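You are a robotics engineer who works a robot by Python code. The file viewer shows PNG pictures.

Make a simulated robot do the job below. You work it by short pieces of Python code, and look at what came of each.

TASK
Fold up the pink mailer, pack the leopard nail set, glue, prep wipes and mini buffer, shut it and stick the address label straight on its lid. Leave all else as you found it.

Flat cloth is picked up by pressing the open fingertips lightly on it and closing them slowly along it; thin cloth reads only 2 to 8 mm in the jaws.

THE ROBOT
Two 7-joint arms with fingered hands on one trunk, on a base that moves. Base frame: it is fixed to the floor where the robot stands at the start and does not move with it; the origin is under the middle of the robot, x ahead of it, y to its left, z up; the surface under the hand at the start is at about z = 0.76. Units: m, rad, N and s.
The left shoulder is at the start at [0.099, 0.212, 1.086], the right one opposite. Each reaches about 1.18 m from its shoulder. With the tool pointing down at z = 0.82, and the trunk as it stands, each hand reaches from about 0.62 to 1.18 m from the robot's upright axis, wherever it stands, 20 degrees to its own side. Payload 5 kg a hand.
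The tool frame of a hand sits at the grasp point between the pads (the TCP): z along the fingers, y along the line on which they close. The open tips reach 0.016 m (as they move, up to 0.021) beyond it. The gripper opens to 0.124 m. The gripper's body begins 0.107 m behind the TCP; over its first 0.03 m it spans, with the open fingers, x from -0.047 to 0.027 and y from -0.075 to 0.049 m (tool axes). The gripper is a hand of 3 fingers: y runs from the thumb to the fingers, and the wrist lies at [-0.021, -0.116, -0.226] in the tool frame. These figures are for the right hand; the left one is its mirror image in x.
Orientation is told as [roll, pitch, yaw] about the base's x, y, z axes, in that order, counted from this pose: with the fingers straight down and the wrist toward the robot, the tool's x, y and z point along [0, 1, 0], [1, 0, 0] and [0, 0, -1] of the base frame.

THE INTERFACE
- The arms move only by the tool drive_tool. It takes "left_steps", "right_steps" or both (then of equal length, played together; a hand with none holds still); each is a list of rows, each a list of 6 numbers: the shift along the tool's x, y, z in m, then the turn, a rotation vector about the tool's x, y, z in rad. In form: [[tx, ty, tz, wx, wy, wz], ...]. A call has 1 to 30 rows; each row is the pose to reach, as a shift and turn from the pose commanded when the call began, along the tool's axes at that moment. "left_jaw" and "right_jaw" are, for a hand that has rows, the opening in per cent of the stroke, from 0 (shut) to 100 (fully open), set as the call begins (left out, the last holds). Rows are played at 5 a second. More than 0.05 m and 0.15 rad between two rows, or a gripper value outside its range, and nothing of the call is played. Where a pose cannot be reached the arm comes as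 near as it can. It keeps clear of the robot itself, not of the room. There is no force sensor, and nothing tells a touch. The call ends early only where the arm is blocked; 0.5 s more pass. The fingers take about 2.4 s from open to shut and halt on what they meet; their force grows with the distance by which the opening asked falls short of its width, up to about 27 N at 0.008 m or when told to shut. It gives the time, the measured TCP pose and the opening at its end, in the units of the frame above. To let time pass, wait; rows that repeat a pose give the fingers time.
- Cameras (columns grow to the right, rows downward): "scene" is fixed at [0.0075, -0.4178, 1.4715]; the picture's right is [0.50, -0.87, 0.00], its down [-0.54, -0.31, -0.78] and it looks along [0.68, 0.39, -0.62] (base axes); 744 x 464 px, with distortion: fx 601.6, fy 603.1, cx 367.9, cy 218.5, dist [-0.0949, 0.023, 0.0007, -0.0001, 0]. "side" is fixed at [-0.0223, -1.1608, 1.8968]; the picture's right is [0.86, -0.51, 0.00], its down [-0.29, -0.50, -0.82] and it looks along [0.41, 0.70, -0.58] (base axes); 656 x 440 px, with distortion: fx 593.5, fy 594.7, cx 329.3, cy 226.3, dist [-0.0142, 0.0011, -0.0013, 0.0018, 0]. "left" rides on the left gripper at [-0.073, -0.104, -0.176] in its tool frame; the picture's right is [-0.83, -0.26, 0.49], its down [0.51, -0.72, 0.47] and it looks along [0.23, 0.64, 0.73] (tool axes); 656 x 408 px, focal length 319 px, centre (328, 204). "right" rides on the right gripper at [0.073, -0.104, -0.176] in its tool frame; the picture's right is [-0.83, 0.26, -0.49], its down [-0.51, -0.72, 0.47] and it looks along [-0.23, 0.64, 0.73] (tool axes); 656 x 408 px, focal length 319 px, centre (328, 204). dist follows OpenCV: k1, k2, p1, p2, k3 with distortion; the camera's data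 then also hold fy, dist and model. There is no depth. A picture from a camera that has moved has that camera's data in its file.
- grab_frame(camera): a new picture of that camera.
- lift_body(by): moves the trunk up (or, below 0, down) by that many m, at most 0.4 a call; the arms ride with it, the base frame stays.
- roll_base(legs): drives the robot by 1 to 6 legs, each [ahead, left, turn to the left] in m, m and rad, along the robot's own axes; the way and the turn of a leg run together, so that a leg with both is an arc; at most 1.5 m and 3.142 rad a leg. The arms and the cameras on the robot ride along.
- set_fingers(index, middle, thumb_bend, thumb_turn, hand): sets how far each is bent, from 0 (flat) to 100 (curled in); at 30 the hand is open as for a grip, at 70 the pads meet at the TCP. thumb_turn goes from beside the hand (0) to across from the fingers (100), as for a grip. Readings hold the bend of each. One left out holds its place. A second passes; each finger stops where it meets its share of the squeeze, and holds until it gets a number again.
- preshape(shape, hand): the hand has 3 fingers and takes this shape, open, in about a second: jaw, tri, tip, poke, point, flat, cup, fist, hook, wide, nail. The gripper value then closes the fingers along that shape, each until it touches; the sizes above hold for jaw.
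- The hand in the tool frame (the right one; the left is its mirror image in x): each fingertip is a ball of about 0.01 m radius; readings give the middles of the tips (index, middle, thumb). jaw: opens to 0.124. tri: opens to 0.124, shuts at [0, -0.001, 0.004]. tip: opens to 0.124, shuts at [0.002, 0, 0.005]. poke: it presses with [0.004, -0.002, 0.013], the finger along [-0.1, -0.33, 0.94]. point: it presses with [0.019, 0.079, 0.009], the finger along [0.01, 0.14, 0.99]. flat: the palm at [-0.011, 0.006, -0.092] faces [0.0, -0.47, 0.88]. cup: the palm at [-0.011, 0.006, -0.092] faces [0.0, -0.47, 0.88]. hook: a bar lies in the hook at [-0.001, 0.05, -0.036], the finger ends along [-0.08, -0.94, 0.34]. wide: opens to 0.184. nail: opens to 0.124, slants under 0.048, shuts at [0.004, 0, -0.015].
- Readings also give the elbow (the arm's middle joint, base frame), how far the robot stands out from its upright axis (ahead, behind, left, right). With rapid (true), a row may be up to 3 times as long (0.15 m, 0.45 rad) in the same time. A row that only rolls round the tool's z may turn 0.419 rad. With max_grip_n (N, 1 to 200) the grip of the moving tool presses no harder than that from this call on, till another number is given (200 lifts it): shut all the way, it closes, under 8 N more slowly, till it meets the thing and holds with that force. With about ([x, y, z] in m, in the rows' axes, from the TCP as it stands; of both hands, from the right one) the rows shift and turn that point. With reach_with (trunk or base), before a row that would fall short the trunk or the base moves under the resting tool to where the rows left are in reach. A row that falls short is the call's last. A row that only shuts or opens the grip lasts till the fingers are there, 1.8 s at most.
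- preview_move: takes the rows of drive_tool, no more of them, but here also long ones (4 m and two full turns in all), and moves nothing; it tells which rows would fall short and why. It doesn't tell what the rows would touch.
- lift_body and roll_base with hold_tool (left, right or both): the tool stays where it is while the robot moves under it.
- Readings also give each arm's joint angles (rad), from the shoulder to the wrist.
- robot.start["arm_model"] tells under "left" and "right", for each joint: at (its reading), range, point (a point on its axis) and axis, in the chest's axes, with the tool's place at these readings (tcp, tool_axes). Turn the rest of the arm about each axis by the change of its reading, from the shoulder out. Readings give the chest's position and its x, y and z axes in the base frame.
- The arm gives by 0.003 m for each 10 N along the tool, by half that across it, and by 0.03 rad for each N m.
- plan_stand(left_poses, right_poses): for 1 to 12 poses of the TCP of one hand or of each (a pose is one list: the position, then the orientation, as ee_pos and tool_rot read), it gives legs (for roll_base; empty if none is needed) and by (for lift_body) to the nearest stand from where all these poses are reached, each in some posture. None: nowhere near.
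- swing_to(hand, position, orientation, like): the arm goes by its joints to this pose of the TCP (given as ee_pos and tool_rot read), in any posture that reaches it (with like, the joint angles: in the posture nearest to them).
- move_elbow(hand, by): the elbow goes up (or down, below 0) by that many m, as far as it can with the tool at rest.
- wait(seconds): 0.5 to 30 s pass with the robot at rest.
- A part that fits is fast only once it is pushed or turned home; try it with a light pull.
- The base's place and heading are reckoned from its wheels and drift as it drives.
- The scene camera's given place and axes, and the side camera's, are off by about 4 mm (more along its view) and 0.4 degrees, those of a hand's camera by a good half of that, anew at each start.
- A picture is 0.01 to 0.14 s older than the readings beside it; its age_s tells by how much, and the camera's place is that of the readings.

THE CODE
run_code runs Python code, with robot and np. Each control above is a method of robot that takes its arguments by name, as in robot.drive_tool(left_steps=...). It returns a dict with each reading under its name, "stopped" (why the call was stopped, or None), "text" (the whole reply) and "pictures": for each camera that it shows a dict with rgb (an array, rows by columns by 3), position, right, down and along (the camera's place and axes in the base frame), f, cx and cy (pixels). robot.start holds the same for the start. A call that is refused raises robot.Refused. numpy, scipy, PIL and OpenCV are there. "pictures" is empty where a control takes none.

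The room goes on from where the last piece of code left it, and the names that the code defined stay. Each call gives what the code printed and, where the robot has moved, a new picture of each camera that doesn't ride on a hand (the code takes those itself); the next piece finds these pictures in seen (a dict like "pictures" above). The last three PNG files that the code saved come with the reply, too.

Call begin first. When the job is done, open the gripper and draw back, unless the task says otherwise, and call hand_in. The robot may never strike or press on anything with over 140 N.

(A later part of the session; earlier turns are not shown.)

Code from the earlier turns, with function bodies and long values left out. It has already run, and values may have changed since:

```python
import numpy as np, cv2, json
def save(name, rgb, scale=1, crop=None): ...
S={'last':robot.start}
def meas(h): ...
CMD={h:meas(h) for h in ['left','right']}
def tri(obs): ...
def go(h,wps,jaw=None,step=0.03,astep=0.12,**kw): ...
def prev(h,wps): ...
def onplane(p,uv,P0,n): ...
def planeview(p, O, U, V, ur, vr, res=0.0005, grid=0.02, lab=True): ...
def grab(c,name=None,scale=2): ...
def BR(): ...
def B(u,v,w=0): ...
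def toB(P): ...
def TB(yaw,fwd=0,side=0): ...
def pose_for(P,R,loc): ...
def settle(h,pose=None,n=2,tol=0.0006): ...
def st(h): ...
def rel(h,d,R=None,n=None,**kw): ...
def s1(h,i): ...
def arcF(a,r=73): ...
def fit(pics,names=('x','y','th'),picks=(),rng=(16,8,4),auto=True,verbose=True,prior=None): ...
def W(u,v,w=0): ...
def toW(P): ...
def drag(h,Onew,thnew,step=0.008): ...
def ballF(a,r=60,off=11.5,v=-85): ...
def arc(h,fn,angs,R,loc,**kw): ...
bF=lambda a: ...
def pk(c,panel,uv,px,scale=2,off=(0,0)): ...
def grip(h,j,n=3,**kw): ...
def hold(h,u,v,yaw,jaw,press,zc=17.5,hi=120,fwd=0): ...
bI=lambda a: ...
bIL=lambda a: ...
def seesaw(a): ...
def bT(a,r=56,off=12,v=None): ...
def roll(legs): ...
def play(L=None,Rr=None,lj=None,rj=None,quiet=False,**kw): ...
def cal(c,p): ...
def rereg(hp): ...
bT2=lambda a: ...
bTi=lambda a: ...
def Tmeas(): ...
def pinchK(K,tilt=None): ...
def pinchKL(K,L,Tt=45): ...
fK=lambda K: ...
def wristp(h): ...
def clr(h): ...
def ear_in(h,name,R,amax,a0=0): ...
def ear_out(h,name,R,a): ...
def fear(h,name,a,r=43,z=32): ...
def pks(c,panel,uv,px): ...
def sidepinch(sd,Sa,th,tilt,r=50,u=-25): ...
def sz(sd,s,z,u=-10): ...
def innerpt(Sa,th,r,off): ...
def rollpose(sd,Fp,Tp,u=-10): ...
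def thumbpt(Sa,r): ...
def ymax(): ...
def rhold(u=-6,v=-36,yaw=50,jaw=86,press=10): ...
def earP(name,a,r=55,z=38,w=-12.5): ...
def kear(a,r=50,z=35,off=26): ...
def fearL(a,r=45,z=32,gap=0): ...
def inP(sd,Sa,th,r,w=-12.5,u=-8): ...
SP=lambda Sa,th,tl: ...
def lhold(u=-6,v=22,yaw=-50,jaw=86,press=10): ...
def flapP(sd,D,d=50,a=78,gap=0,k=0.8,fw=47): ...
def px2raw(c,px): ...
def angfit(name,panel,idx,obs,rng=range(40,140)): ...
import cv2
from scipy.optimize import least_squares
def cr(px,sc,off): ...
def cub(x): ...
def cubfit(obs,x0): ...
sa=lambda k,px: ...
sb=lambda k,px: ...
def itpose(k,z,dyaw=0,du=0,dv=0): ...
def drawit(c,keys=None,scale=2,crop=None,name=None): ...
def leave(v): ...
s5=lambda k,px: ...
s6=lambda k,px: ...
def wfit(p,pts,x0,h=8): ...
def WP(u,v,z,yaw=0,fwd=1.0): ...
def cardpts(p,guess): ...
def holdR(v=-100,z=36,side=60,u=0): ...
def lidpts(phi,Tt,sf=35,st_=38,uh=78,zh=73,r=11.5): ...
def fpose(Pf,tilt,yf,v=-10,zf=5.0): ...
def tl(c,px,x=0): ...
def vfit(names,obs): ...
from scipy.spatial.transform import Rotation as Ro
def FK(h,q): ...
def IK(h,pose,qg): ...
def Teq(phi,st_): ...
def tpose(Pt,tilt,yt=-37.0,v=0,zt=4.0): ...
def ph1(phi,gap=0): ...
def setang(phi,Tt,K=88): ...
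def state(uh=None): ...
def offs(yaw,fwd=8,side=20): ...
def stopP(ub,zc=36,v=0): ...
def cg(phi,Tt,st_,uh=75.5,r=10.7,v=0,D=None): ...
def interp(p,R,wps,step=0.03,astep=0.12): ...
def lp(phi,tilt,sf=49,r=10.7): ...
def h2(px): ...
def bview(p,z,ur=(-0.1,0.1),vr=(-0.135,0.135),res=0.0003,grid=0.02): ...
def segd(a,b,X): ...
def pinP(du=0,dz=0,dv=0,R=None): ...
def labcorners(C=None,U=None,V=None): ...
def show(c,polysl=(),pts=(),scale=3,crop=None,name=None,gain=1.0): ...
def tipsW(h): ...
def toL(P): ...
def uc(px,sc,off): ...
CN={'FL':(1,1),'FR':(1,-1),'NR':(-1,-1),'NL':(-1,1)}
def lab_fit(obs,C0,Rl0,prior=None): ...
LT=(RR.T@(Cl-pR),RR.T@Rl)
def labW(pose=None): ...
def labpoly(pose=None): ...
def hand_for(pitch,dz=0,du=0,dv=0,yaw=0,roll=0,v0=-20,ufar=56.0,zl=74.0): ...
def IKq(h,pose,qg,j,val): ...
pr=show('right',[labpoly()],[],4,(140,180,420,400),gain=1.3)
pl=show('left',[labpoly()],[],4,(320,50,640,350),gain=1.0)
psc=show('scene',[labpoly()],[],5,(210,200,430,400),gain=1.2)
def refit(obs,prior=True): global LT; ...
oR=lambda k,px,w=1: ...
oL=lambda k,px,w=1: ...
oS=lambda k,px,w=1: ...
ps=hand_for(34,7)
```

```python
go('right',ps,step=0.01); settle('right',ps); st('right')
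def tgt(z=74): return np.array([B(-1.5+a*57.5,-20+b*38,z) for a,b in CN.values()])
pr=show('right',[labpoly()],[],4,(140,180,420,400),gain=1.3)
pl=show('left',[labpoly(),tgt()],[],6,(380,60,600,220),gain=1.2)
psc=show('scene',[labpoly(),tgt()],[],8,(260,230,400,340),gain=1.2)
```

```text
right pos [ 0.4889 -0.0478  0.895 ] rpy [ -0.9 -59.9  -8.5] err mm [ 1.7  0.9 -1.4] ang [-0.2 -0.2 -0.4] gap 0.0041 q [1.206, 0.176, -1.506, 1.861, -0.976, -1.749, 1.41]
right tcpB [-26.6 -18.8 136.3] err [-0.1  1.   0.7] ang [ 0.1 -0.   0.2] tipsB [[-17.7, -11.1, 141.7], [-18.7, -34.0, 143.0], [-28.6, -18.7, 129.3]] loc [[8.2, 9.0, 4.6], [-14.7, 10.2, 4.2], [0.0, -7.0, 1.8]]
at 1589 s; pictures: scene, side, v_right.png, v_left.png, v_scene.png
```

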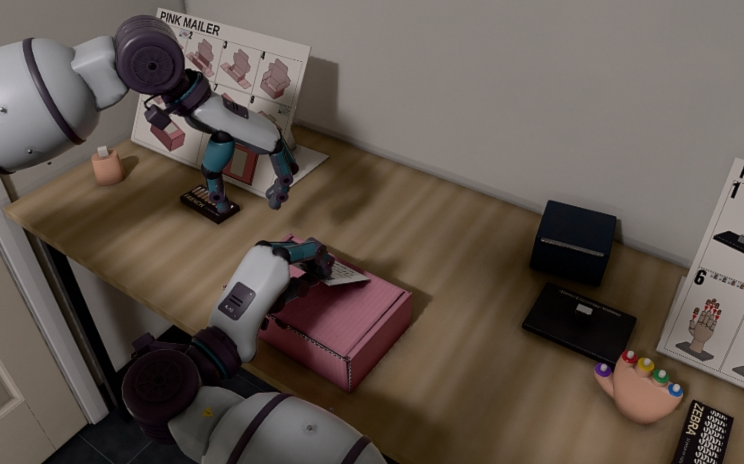

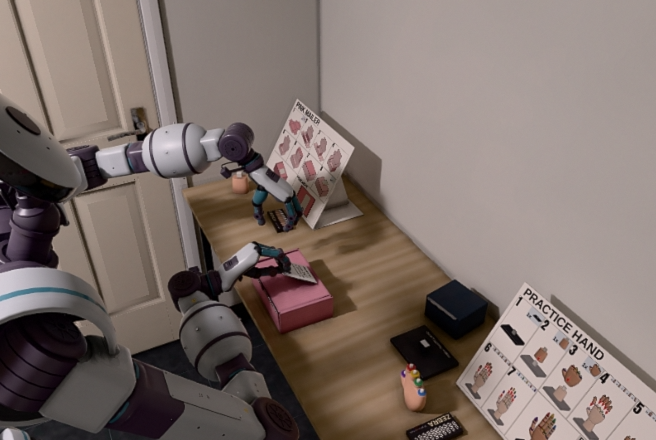

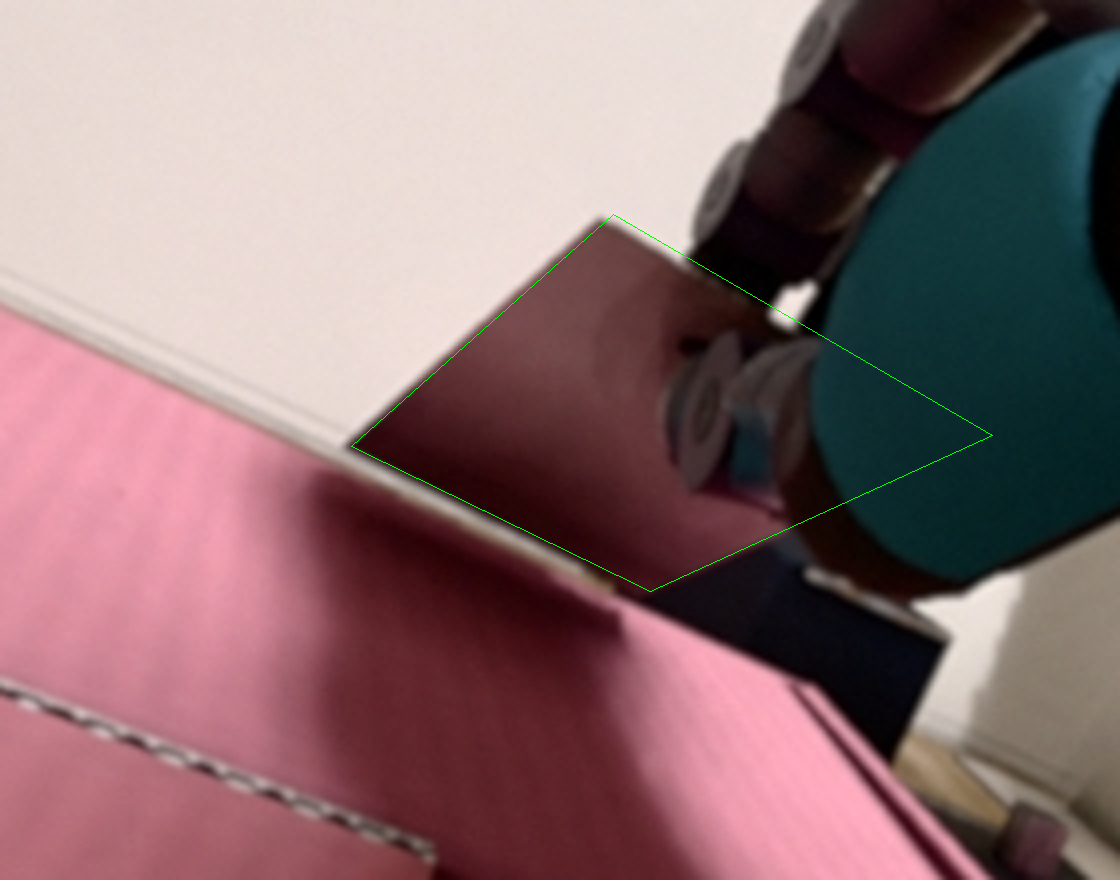

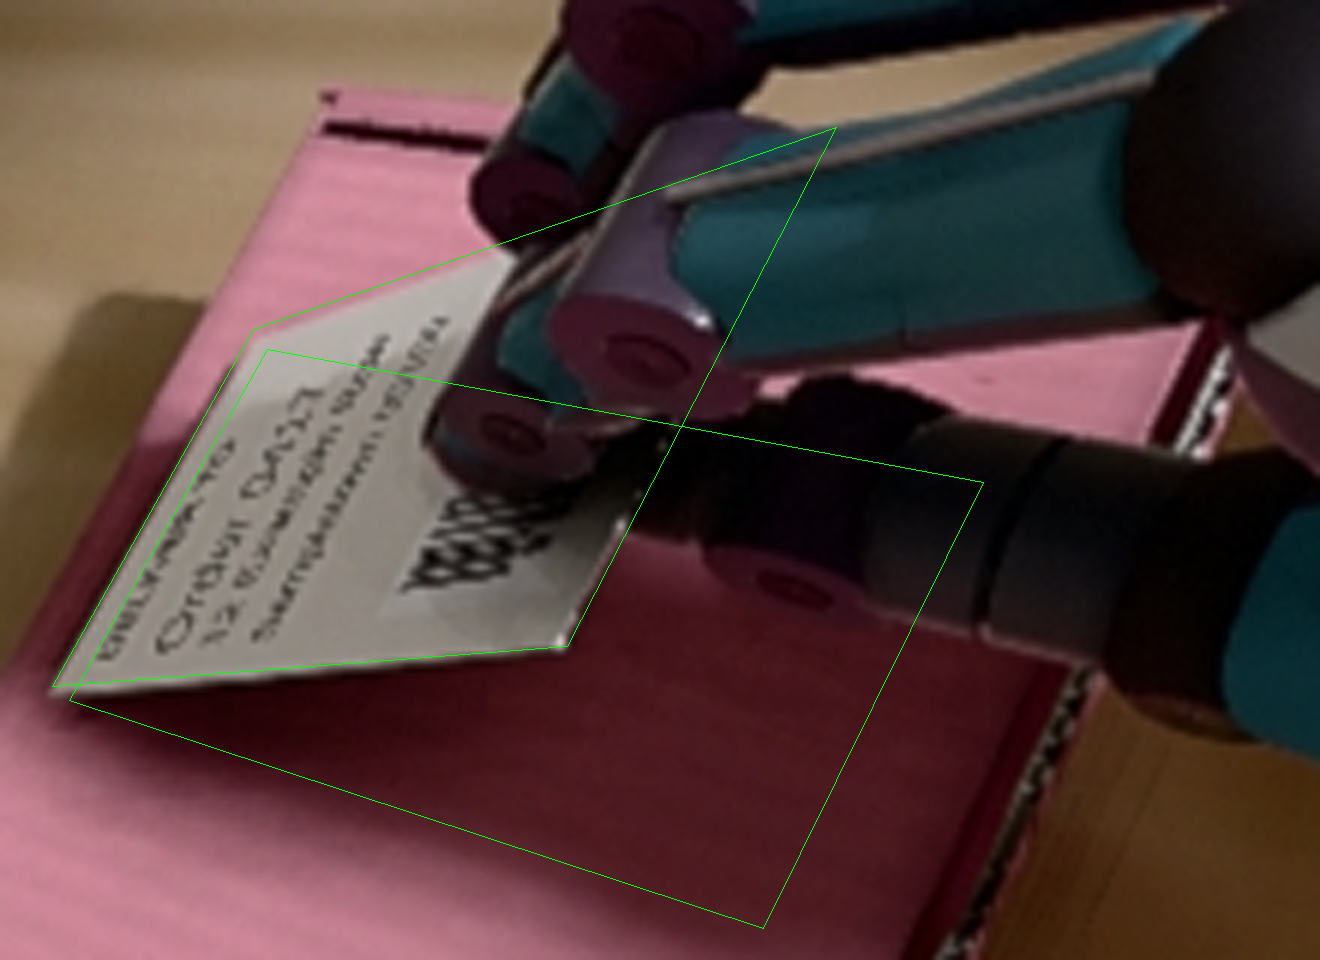

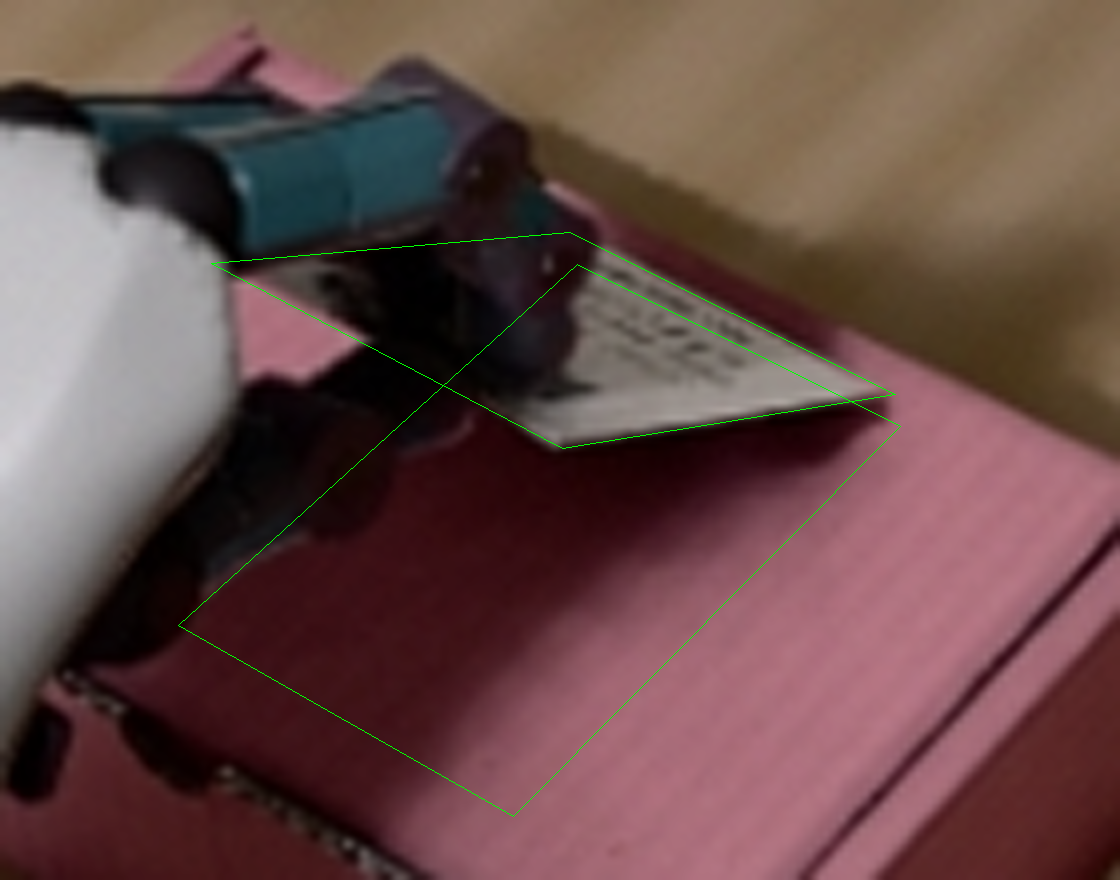

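```python
pR,RR=meas('right')
X,e=tri([(pl,uc((793,590),6,(380,60))),(pr,uc((703,410),4,(140,180)))]); print('DIP cap',np.round(toB(X),1),np.round(RR.T@(X-pR)*1000,1),np.round(np.array(e)*1000,1))
for nm,px in (('cap2',(1195,720)),('base',(1270,700))):
    X2=onplane(pl,uc(px,6,(380,60)),pR+RR@np.array([0.018,0,0]),RR[:,0]); X2=np.array(X2).reshape(-1); print(nm,np.round(toB(X2),1),np.round(RR.T@(X2-pR)*1000,1))
# side silhouettes in the hand's mid plane
pd=grab('side','side',0)
O=B(0,-19,0); U=np.array([0,0,1.]); V=-BR()[:,0]
ims=[planeview(p,O,U,V,(0.04,0.2),(-0.08,0.2),0.0003,0.02) for p in (pd,psc)]
save('o.png',np.clip(np.vstack(ims)*1.6,0,255).astype(np.uint8),1)
im=planeview(pr,O,U,V,(0.04,0.2),(-0.08,0.2),0.0003,0.02); save('o2.png',np.clip(im*1.6,0,255).astype(np.uint8),1)
```

```text
DIP cap [-54.6  -3.6 128. ] [ 13.6 -21.7 -20.7] [0.8 0.8]
cap2 [-97.2   3.2 134. ] [ 18.  -38.2 -60.8]
base [-102.5    3.5  142.2] [ 18.  -33.8 -69.5]
at 1589 s; pictures: o.png, o2.png
```

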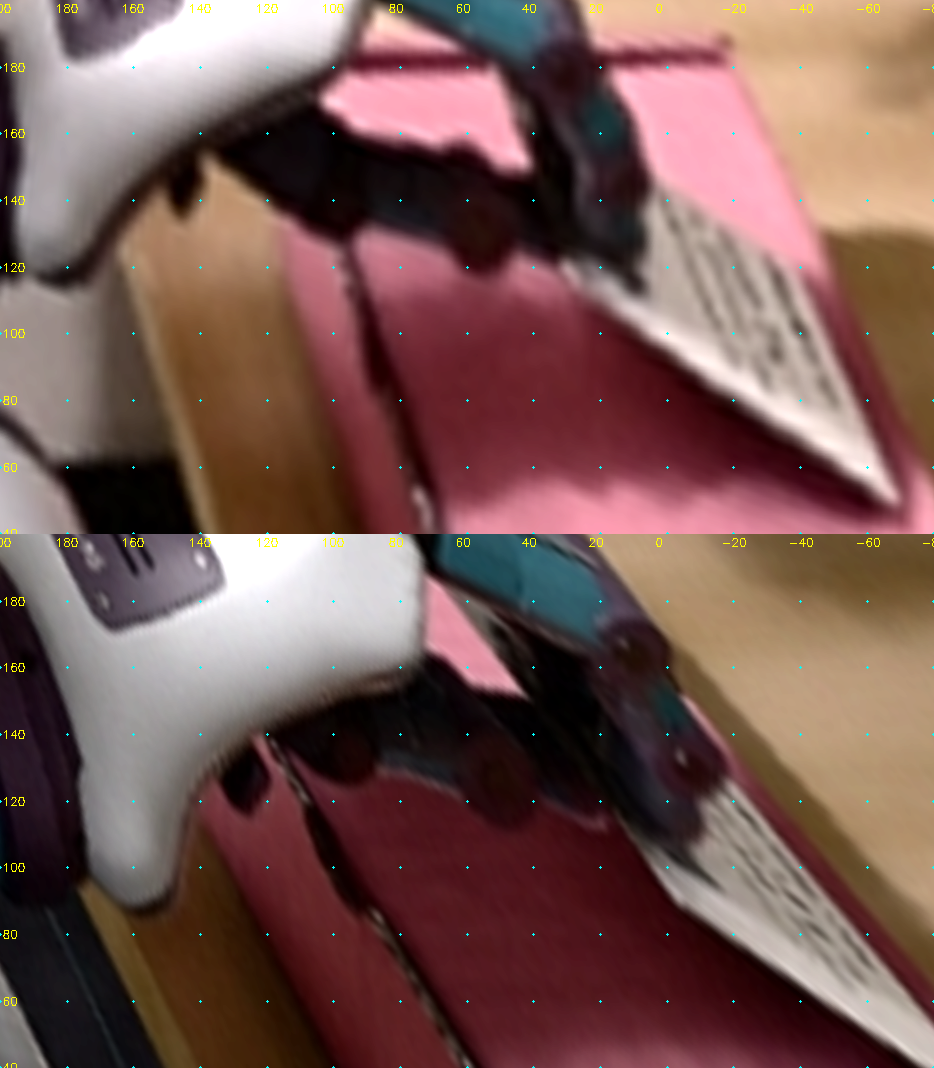

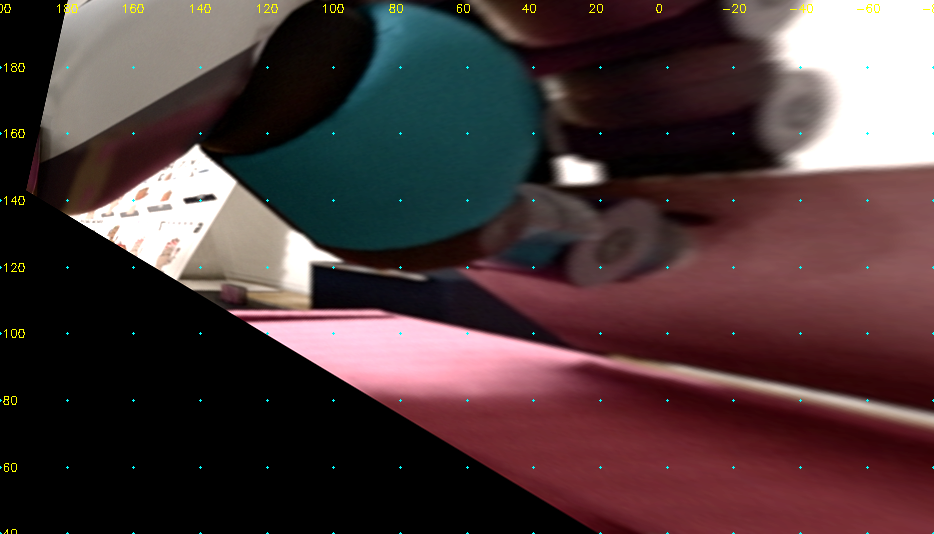

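```python
RH=CMD['right'][1].copy()
P34=hand_for(34,0)[0]
def arcP(a,du=0,dv=0):
    d=np.array([-96*(np.cos(np.radians(a))-np.cos(np.radians(34)))+du,dv-1.0,96*(np.sin(np.radians(a))-np.sin(np.radians(34)))])
    return (P34+BR()@d/1000,RH)
go('right',[arcP(a) for a in (34,31,28,26,24)],step=0.004); st('right')
def three():
    global pr,pl,psc
    pr=show('right',[tgt()],[],4,(140,180,420,400),gain=1.3)
    pl=show('left',[tgt()],[],6,(380,60,600,220),gain=1.2)
    psc=show('scene',[tgt()],[],8,(260,230,400,340),gain=1.2)
three()
```

```text
right pos [ 0.479  -0.0478  0.8765] rpy [ -0.2 -59.7  -8.7] err mm [0.  1.1 1.7] ang [ 0.1 -0.  -0. ] gap 0.0034 q [1.175, 0.18, -1.517, 1.85, -1.0, -1.74, 1.436]
right tcpB [-34.8 -19.7 115.7] err [-0.1  1.1  1.7] ang [ 0.1 -0.  -0. ] tipsB [[-25.8, -12.0, 121.1], [-26.9, -34.9, 122.4], [-36.7, -18.7, 108.1]] loc [[8.2, 9.0, 4.6], [-14.7, 10.2, 4.2], [0.9, -7.6, 2.1]]
at 1591 s; pictures: scene, side, v_right.png, v_left.png, v_scene.png
```

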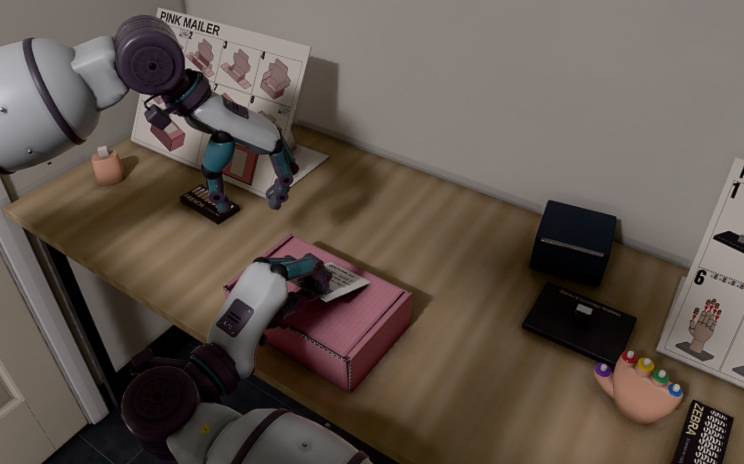

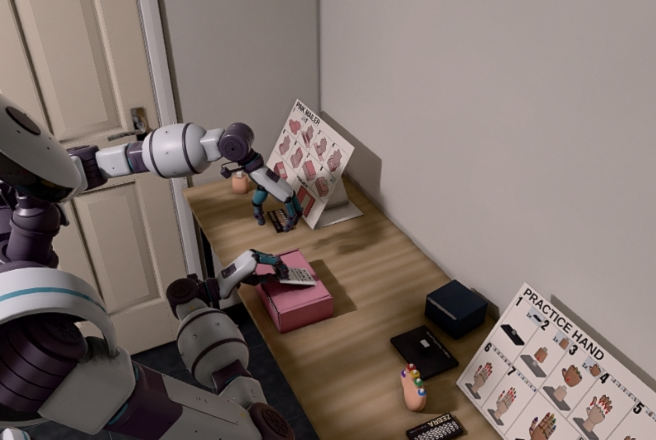

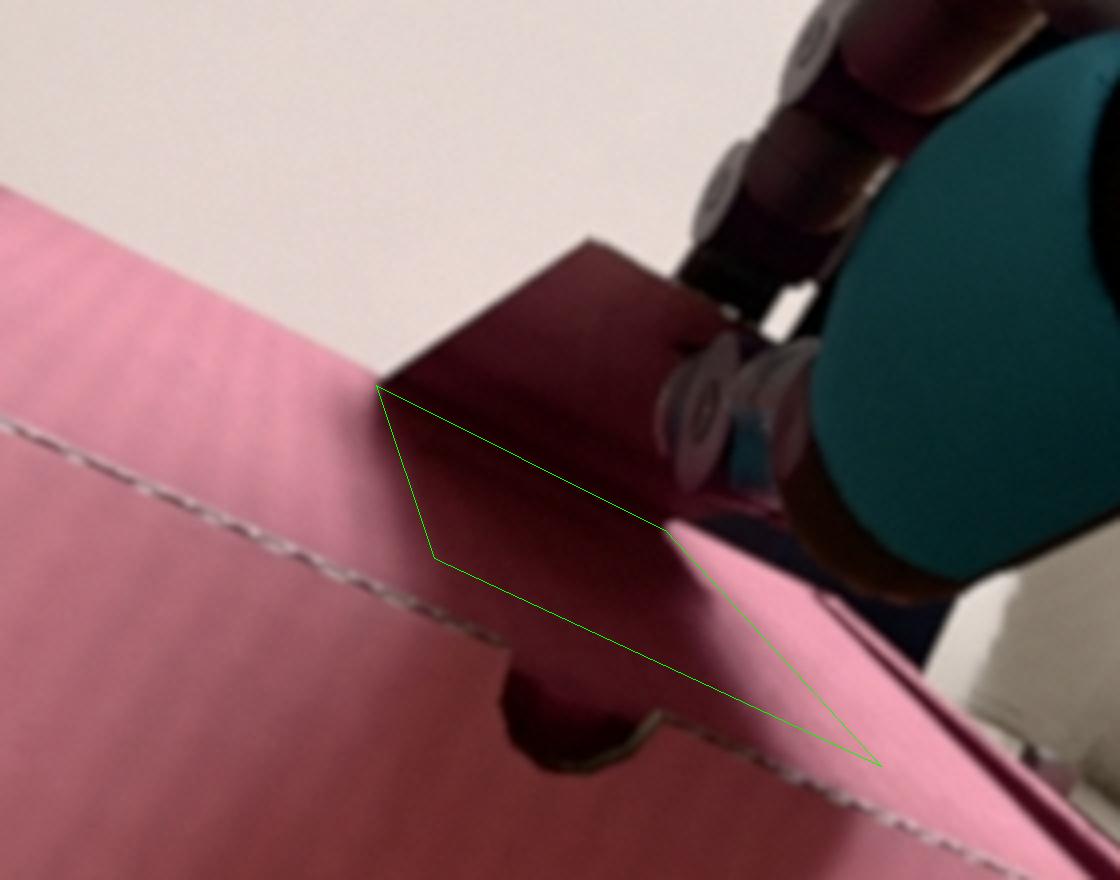

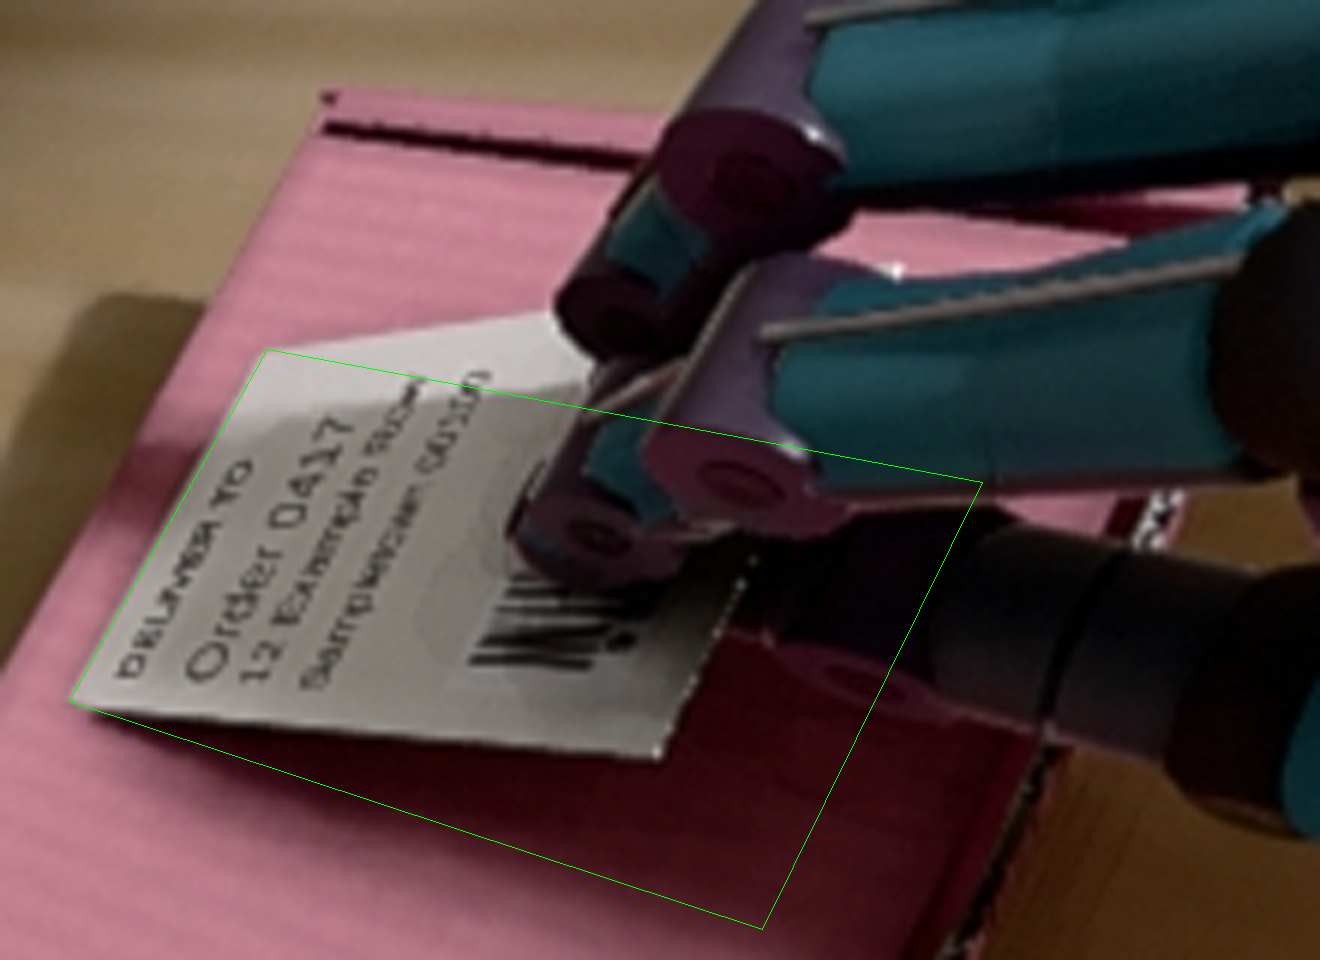

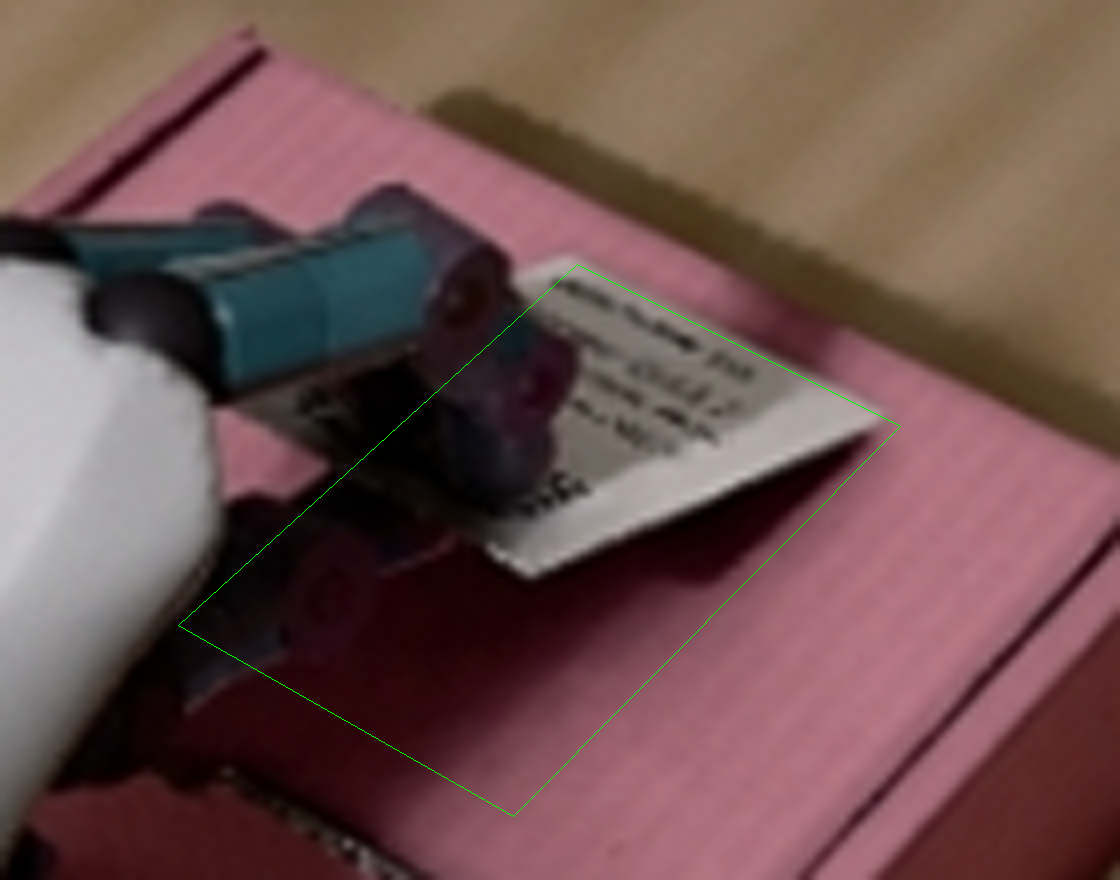

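```python
go('right',[arcP(a) for a in (22,20,18,16,14)],step=0.004); st('right')
three()
```

```text
right pos [ 0.4732 -0.0478  0.8587] rpy [ -0.3 -59.7  -8.7] err mm [-0.4  0.6 -0.3] ang [ 0.1 -0.  -0.1] gap 0.0031 q [1.161, 0.18, -1.538, 1.827, -1.014, -1.744, 1.466]
right tcpB [-40.5 -20.3  97.9] err [-0.4  0.6 -0.3] ang [ 0.1 -0.  -0.1] tipsB [[-32.3, -13.0, 104.5], [-32.7, -35.5, 104.6], [-41.9, -19.2, 89.8]] loc [[7.7, 9.6, 3.4], [-14.7, 10.2, 4.2], [1.0, -7.7, 2.9]]
at 1593 s; pictures: scene, side, v_right.png, v_left.png, v_scene.png
```

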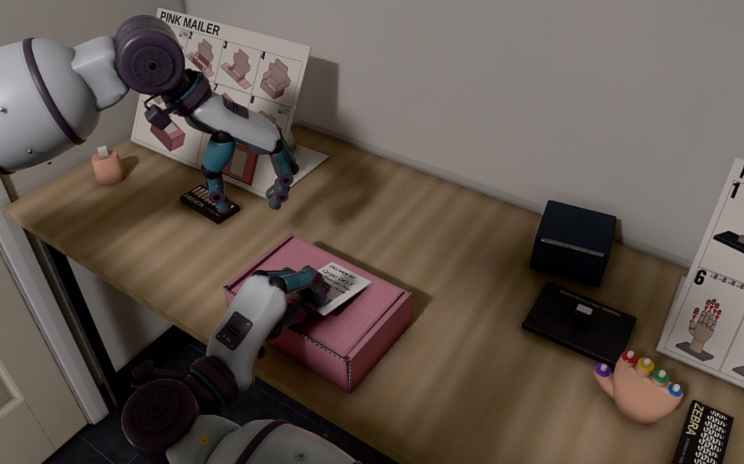

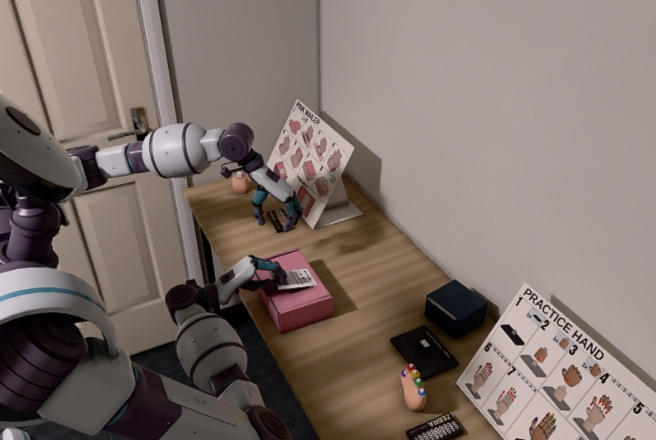

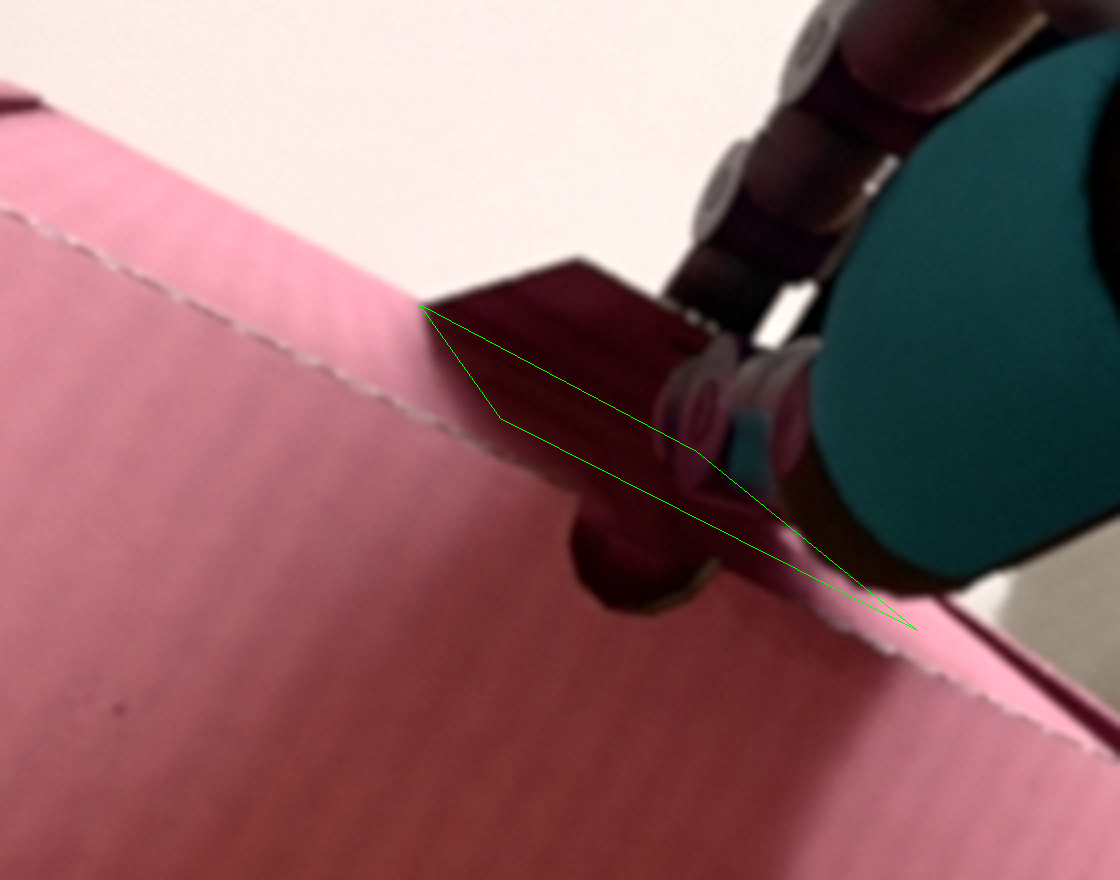

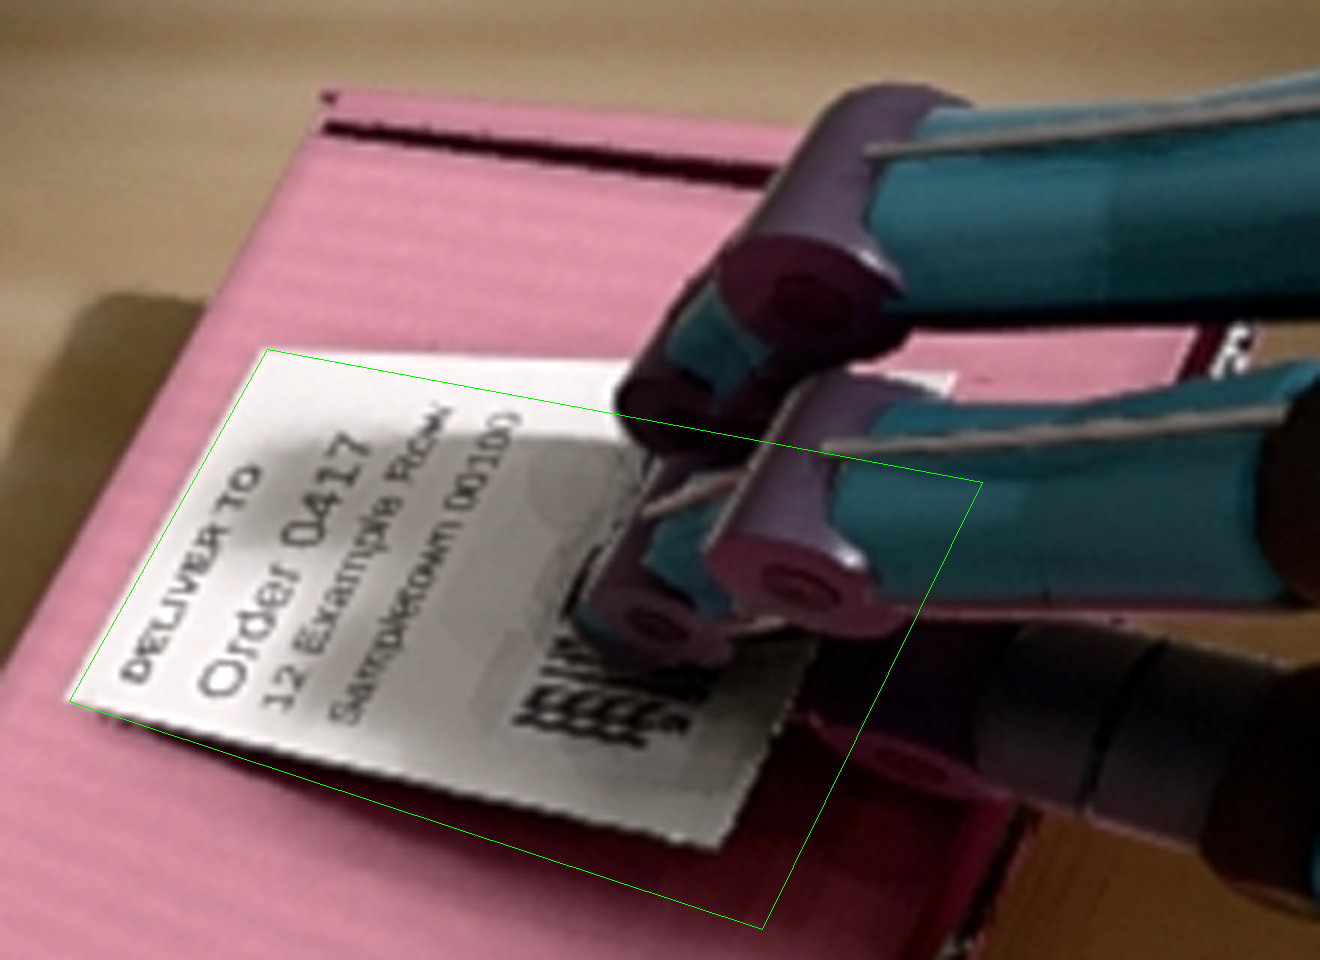

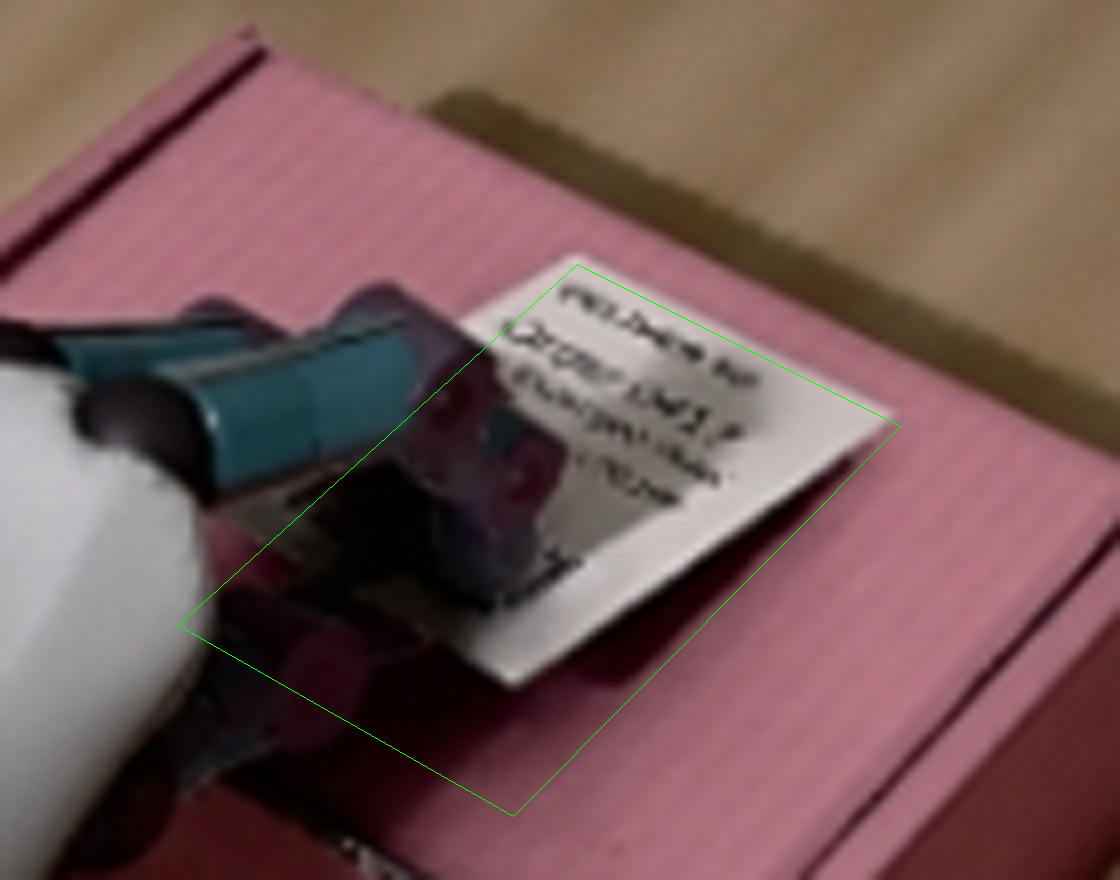

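```python
RLp=TB(-80,3,5)
print(np.round(BR().T@RLp,2))
wp=[(B(45,70,160),TB(-65,0,3)),(B(52,-20,120),RLp)]
print(prev('left',wp))
go('left',wp,jaw=19,step=0.02,astep=0.1); settle('left',wp[-1]); st('left'); print(ymax())
psc=show('scene',[tgt()],[],6,(240,190,420,350),gain=1.2)
pl=show('left',[tgt()],[],4,(280,160,600,400),gain=1.2)
```

```text
[[ 0.98  0.17  0.09]
 [ 0.18 -0.98 -0.04]
 [ 0.09  0.05 -0.99]]
every row is in reach
left fingertips at the last pose, as now bent (base frame): [[0.561, -0.093, 0.876], [0.585, -0.093, 0.879], [0.564, -0.019, 0.874]]
left pos [ 0.565  -0.0567  0.8804] rpy [  5.   -2.9 -85.7] err mm [-0.3 -0.3 -0.4] ang [ 0.1 -0.  -0.2] gap 0.0244 q [1.349, 0.768, -0.841, 1.679, 1.562, -1.264, -0.876]
left tcpB [ 50.7 -18.4 122.8] err [-1.3  1.6  2.8] ang [0.  0.  0.3] tipsB [[47.0, -40.5, 117.7], [69.8, -36.1, 120.9], [46.5, 3.4, 118.8]] loc [[-8.1, 20.8, 5.5], [15.3, 20.7, 4.3], [-0.5, -22.4, 2.8]]
0.412
at 1596 s; pictures: scene, side, v_scene.png, v_left.png
```

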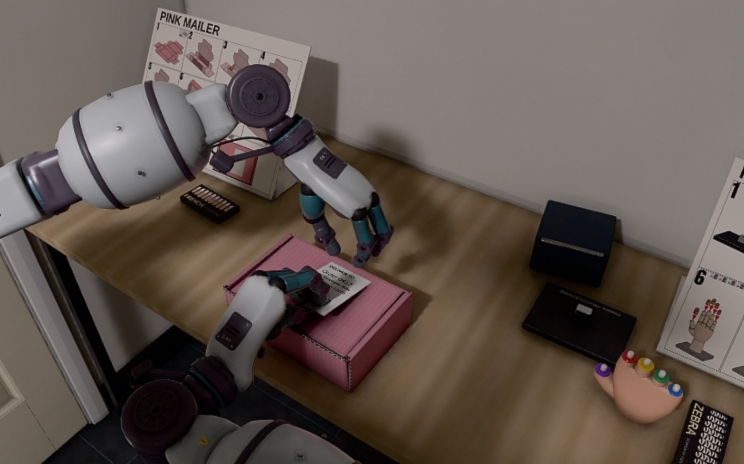

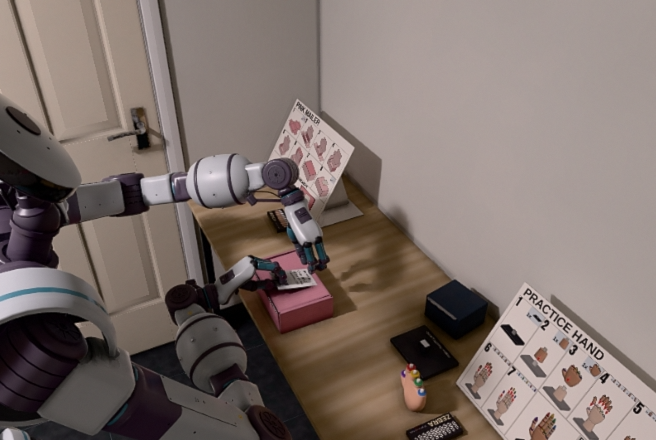

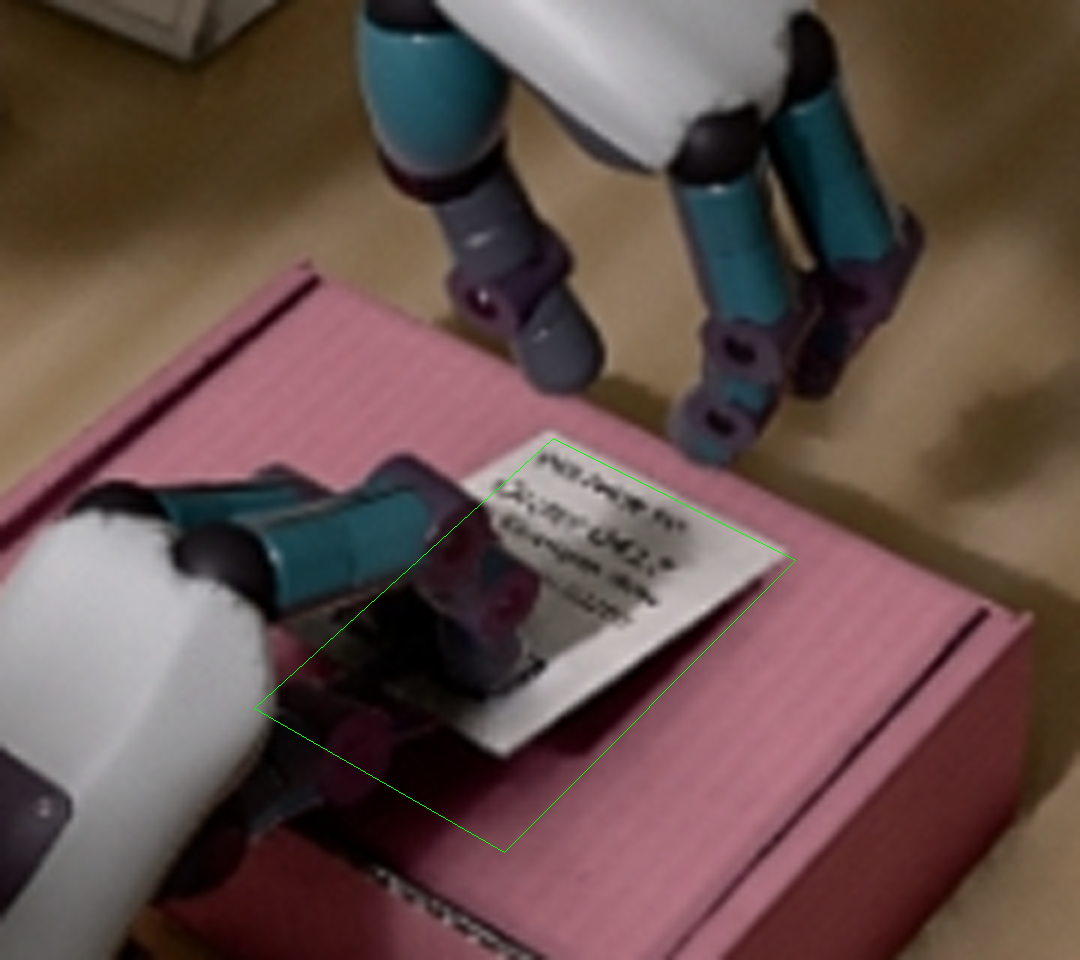

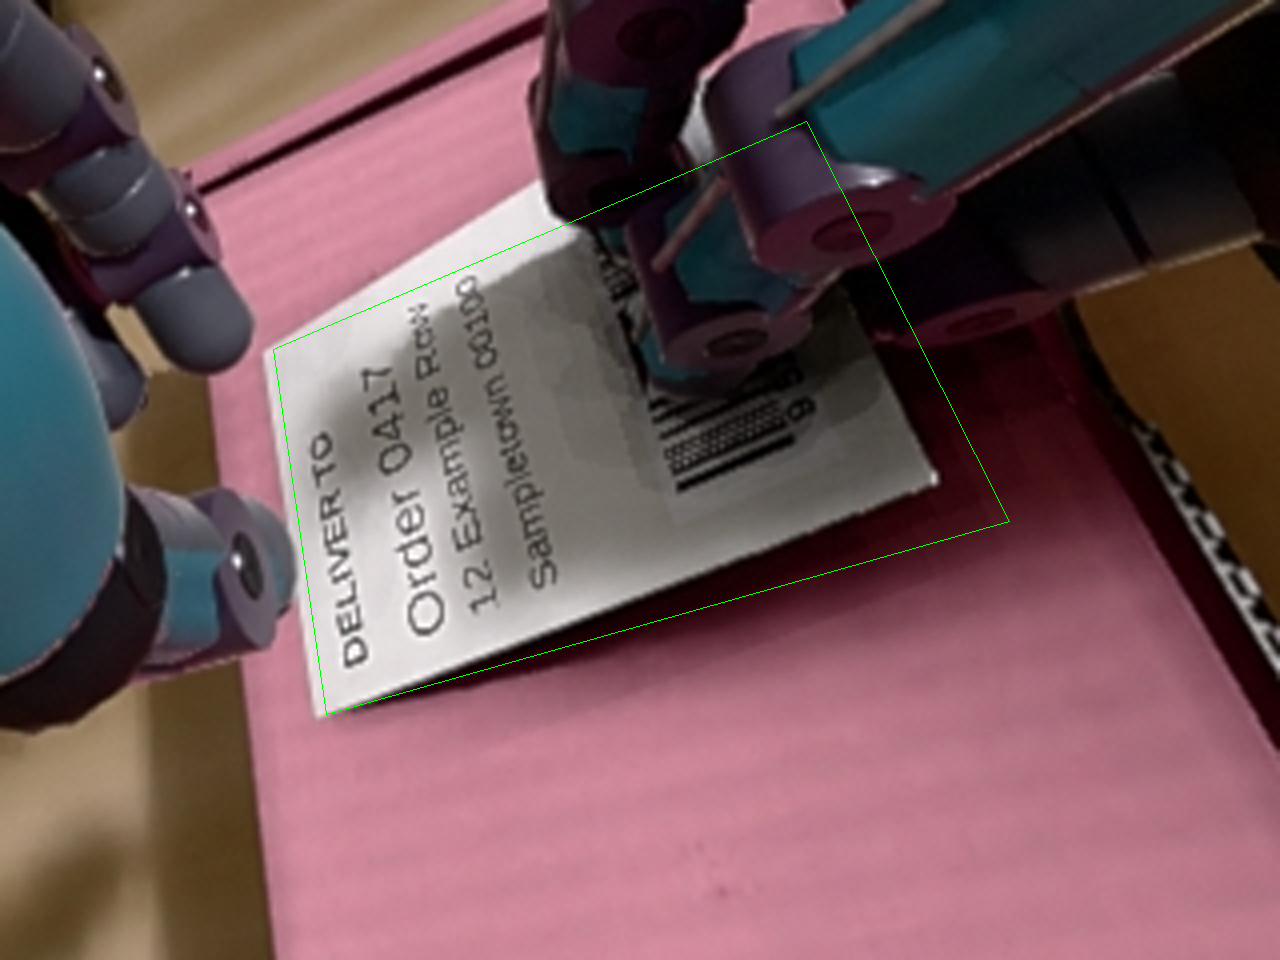

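```python
def edge_fit(im,ur,vr,res,u0,vs,half=5,sign=1,ch=None):
    g=im.astype(float)[...,1] if ch is None else ch(im.astype(float))
    g=cv2.GaussianBlur(g,(0,0),1.5); out=[]
    for v in vs:
        c=int(round((vr[1]-v/1000)/res)); r0=int(round((ur[1]-(u0+half)/1000)/res)); r1=int(round((ur[1]-(u0-half)/1000)/res))
        pr_=g[r0:r1,max(c-3,0):c+4].mean(1); d=sign*np.gradient(pr_); k=int(np.argmax(d[1:-1]))+1
        kk=k+0.5*(d[k-1]-d[k+1])/(d[k-1]-2*d[k]+d[k+1]-1e-9); out.append((ur[1]-(r0+kk)*res)*1000)
    a=np.polyfit(vs,out,1); return np.round(out,1),round(float(np.degrees(np.arctan(-a[0]))),2),round(float(np.polyval(a,-20)),1)
ur,vr,res=(-0.1,0.1),(-0.135,0.135),0.0003
im=bview(pl,74.5,grid=0)
print('label far',edge_fit(im,ur,vr,res,57.5,np.array([-54,-48,-42,-36,-30,5,10,14]),4))
print('lid back',edge_fit(im,ur,vr,res,73,np.array([-50,-45,15,25,35,45,55]),5,ch=lambda a:a[...,2]))
save('o.png',bview(pl,74.5),1)
rel('left',(4,0,-24),step=0.006); st('left')
```

```text
label far (array([58.4, 58.4, 58.4, 58.4, 58.3, 58.3, 58.3, 58.2]), 0.14, 58.3)
lid back (array([72.9, 72.8, 72.5, 72.4, 72.4, 72.3, 72.3]), 0.34, 72.7)
left tcpB [ 56.6 -20.3  97.3] err [ 0.6 -0.3  1.3] ang [0.  0.1 0.3] tipsB [[52.9, -42.4, 92.2], [75.7, -38.0, 95.4], [52.4, 1.5, 93.3]] loc [[-8.1, 20.8, 5.5], [15.3, 20.7, 4.3], [-0.5, -22.4, 2.8]]
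at 1598 s; pictures: scene, side, o.png
```

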